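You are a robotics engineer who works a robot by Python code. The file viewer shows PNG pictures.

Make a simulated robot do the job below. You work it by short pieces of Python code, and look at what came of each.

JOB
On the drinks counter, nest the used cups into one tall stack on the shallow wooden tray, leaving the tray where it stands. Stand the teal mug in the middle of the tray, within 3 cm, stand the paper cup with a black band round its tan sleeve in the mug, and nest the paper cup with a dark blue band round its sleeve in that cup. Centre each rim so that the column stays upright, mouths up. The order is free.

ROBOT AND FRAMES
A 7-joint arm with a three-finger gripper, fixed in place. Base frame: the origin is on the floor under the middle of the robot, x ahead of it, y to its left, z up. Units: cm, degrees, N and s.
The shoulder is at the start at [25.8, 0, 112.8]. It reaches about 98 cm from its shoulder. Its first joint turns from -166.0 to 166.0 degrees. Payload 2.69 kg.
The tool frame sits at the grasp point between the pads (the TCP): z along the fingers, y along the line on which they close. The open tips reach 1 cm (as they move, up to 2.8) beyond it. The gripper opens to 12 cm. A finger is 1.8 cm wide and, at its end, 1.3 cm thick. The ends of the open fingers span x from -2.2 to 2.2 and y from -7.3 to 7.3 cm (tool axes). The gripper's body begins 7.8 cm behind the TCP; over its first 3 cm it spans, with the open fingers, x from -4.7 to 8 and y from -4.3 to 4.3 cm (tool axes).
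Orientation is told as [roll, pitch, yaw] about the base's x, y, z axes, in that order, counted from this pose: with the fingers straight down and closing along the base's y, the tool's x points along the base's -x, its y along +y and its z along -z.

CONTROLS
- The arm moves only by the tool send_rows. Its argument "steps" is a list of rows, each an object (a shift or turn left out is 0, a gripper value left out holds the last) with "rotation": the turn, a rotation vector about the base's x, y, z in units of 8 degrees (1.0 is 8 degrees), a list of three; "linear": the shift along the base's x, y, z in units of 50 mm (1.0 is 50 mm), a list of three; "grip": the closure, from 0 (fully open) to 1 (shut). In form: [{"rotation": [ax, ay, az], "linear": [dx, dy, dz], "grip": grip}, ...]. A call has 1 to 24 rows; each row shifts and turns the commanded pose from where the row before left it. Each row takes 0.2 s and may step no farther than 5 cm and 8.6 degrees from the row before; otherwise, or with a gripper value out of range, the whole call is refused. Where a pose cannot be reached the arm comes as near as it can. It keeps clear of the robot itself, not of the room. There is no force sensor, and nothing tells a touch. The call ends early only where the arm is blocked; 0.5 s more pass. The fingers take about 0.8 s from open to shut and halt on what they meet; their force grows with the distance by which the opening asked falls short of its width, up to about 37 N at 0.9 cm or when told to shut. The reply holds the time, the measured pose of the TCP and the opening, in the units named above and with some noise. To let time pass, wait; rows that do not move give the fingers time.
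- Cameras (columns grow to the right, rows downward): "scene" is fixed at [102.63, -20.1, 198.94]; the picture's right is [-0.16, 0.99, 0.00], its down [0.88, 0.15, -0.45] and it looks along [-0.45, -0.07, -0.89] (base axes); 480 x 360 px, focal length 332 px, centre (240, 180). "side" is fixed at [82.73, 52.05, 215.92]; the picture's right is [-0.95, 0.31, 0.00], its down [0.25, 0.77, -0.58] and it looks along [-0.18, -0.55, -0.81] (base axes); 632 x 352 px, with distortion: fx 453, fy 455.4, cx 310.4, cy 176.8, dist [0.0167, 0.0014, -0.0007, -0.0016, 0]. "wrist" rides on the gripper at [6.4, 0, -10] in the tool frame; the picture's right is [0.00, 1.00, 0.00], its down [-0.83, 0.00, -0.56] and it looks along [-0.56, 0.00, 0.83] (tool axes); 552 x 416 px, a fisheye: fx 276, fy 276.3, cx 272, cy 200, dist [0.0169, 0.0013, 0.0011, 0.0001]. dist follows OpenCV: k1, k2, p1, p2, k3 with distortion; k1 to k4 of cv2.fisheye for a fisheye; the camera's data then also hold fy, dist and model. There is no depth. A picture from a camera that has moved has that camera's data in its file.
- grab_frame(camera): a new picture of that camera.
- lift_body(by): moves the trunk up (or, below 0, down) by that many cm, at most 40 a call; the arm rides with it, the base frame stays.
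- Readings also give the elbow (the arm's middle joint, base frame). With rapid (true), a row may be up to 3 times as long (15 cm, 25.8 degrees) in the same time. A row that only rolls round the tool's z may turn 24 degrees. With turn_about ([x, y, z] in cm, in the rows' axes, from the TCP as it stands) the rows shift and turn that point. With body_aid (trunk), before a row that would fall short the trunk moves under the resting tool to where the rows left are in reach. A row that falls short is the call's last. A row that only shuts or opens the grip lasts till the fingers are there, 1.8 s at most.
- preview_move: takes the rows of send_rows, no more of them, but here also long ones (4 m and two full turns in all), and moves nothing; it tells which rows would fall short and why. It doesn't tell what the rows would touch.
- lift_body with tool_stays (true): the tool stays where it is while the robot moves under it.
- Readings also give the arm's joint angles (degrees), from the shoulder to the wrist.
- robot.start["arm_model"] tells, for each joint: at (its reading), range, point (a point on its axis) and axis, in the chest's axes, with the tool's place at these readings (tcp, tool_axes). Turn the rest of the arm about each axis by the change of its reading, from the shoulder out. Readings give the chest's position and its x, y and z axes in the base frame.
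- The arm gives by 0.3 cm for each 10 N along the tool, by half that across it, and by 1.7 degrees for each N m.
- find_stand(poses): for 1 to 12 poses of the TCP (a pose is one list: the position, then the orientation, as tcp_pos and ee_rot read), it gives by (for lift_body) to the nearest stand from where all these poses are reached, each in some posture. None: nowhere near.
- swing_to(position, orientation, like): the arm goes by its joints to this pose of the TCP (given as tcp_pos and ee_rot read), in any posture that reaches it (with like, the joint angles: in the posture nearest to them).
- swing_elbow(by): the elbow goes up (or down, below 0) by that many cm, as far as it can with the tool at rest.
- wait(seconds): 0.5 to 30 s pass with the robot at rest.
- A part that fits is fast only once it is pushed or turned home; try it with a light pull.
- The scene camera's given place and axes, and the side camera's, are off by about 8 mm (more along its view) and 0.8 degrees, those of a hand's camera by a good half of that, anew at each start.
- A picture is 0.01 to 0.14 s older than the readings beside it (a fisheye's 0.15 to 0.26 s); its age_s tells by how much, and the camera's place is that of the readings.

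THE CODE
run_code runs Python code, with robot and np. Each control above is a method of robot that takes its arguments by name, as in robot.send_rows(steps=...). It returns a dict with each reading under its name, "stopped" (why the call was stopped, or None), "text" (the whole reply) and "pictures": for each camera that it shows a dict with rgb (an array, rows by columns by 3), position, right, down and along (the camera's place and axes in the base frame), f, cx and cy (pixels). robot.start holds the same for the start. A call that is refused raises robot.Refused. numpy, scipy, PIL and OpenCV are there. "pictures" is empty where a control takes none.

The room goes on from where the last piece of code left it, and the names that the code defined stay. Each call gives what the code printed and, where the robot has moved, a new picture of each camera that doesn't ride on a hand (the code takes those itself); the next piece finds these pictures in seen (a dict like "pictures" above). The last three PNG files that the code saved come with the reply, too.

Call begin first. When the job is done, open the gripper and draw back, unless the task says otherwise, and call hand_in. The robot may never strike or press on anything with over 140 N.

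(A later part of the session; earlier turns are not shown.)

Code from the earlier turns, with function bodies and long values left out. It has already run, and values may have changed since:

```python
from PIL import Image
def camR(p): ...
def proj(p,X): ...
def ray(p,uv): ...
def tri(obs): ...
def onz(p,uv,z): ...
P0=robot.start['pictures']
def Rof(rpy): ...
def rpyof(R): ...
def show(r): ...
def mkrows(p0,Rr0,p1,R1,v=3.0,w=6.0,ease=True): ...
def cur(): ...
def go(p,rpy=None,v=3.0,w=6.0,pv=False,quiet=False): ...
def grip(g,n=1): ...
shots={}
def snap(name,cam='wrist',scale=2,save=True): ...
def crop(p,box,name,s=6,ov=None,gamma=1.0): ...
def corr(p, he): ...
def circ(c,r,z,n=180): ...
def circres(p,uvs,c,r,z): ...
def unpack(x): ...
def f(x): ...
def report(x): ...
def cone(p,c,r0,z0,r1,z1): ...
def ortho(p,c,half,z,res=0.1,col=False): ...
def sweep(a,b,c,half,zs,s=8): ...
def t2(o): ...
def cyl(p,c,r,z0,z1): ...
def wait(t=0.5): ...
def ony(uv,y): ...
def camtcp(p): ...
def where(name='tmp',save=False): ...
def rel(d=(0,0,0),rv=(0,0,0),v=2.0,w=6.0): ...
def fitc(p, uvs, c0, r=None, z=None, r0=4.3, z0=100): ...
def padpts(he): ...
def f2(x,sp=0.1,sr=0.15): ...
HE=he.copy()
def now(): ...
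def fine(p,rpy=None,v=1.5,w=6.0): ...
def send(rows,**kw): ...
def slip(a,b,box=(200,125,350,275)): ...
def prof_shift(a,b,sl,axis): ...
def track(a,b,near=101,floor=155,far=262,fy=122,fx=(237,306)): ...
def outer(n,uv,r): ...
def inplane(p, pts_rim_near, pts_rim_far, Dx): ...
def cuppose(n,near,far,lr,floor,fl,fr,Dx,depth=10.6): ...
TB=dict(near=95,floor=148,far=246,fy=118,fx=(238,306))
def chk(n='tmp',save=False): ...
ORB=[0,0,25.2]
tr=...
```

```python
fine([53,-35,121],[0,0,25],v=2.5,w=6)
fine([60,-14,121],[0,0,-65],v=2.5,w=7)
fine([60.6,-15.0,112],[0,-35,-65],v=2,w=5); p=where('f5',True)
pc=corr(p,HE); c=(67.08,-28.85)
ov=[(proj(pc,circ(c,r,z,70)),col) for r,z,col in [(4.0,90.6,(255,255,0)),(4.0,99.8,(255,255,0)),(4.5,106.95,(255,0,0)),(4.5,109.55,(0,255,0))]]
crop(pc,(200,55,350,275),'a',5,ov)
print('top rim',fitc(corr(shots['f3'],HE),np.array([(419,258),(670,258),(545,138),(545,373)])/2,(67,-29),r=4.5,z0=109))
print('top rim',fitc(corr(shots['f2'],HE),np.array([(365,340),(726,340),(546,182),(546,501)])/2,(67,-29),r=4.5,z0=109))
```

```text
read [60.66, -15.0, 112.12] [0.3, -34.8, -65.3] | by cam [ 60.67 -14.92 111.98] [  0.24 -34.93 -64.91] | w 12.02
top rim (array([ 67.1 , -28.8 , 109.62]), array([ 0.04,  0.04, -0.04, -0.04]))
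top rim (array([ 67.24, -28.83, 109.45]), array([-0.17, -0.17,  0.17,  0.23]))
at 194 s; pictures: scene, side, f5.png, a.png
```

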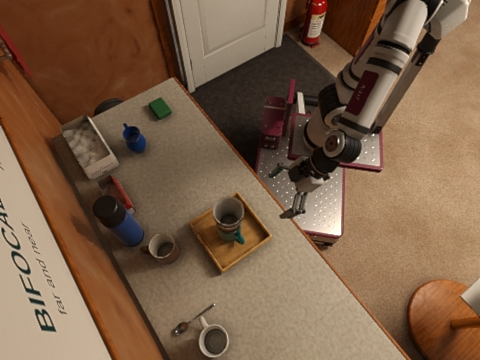

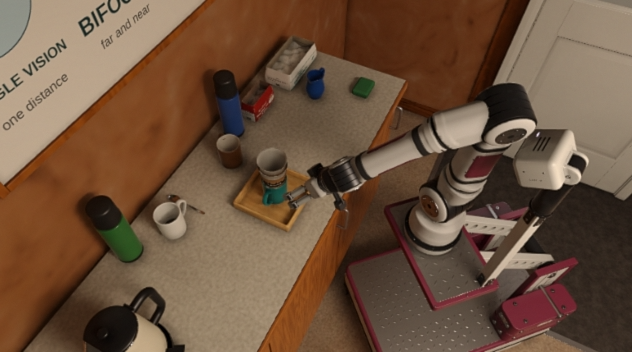

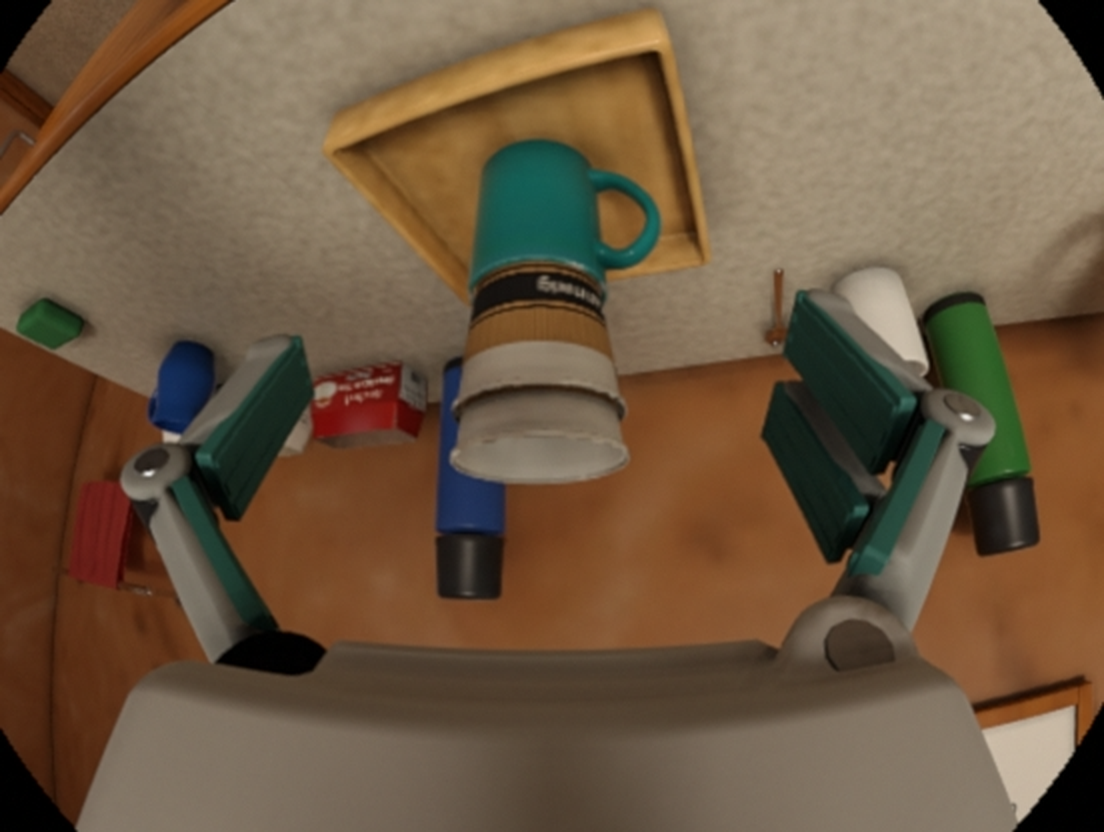

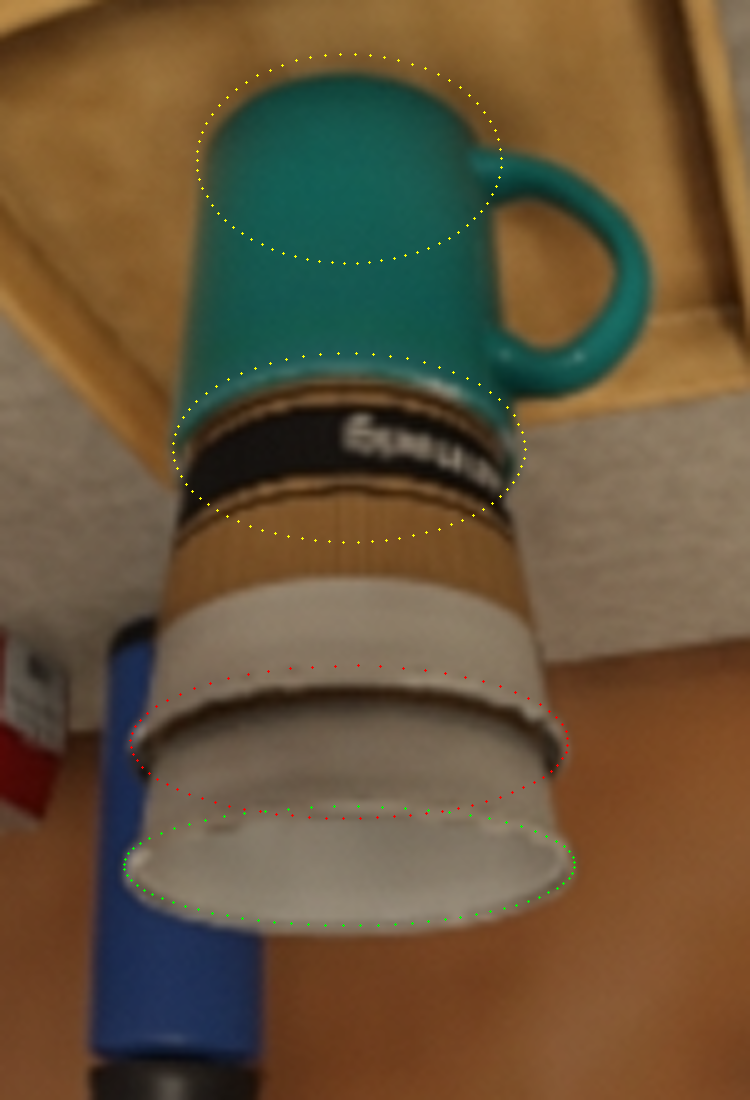

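```python
fine([60,-10,126],[0,0,-65],v=2.5,w=6)
fine([50,-36,130],[0,0,0],v=2.5,w=7)
fine([35,-40,130],[0,0,0],v=2.5,w=7)
s0=snap('sA','side',save=False); show(wait(8)); s1=snap('sB','side',save=False); c1=snap('cB','scene',save=False)
print('stack shift over 8 s (px)',slip('sA','sB',(245,140,305,215)))
a=crop(P0['side'],(70,25,410,345),None,2); b=crop(s1,(70,25,410,345),None,2); Image.fromarray(np.hstack([a,b])).save('a.png')
bl=((P0['scene']['rgb'].astype(float)+c1['rgb'])/2).astype(np.uint8); crop({'rgb':bl},(40,70,390,360),'b',3);
```

```text
{'clock': 209.9, 'tcp_pos': [34.98, -39.9, 129.85], 'ee_rot': [-0.2, 0.1, 0.1], 'grip_width': 12.02, 'joint angles': [78.9, 3.0, 1.9, 90.3, -0.2, 86.6, -77.0], 'elbow': [27.04, -5.81, 151.85], 'stopped': None}
stack shift over 8 s (px) [0.03 0.51]
at 210 s; pictures: scene, side, a.png, b.png
```

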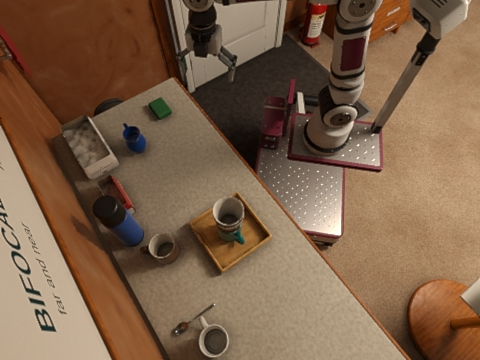

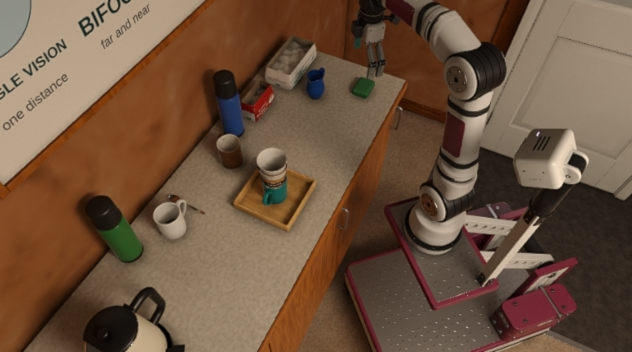

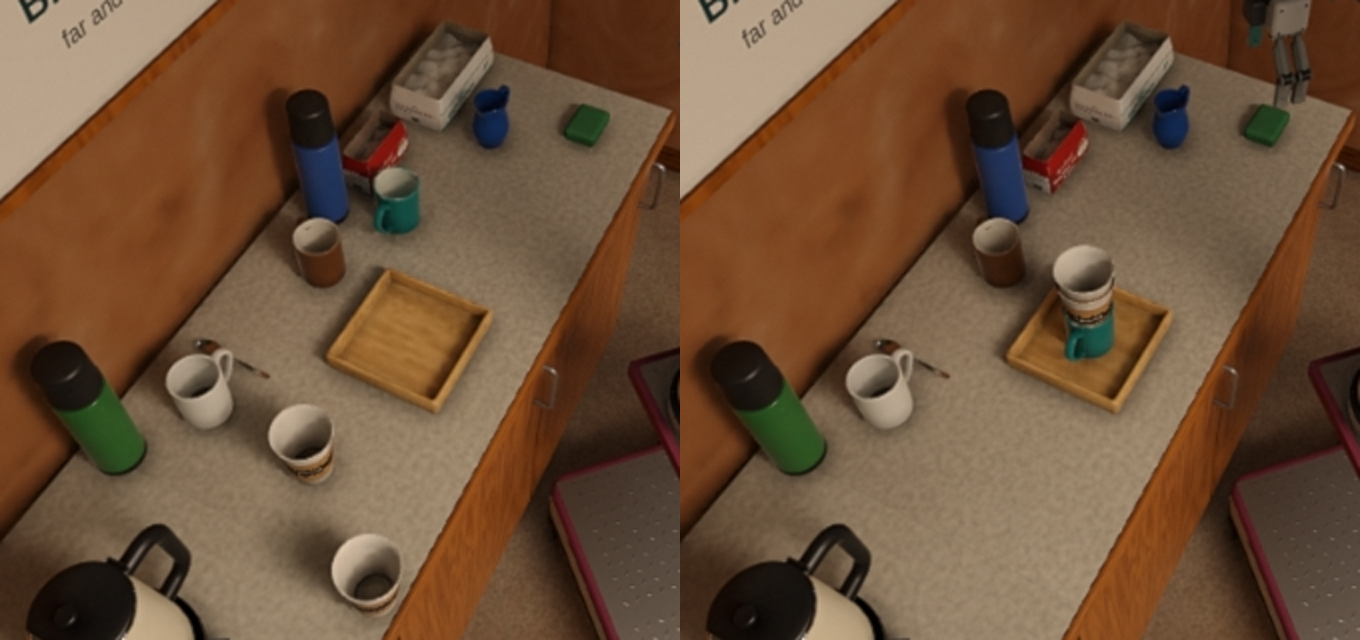

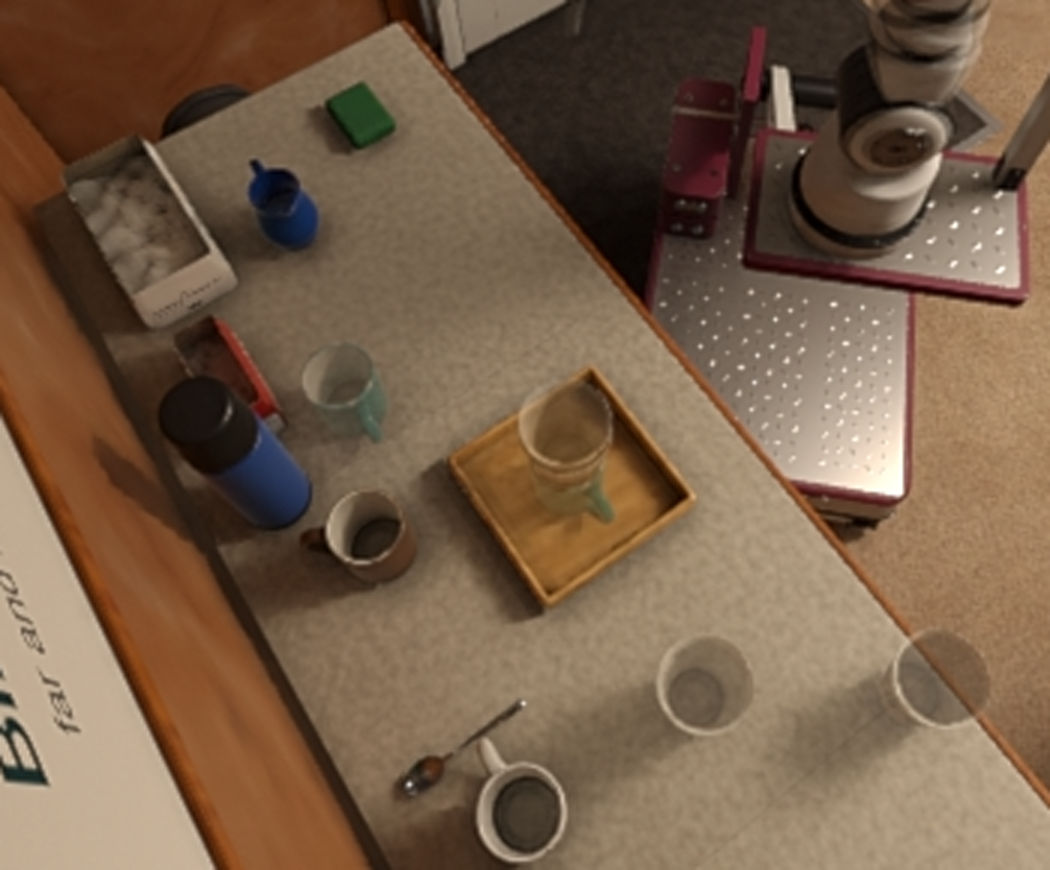

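```python
print('same picture',slip('sA','sA',(245,140,305,215)),' even window, 8 s apart',slip('sA','sB',(244,140,308,220)))
```

```text
same picture [0.  0.5]  even window, 8 s apart [0.05 0.02]
at 210 s; pictures: none, as the robot has not moved
```

Request:
hand_in()

```text
Handed in.
```

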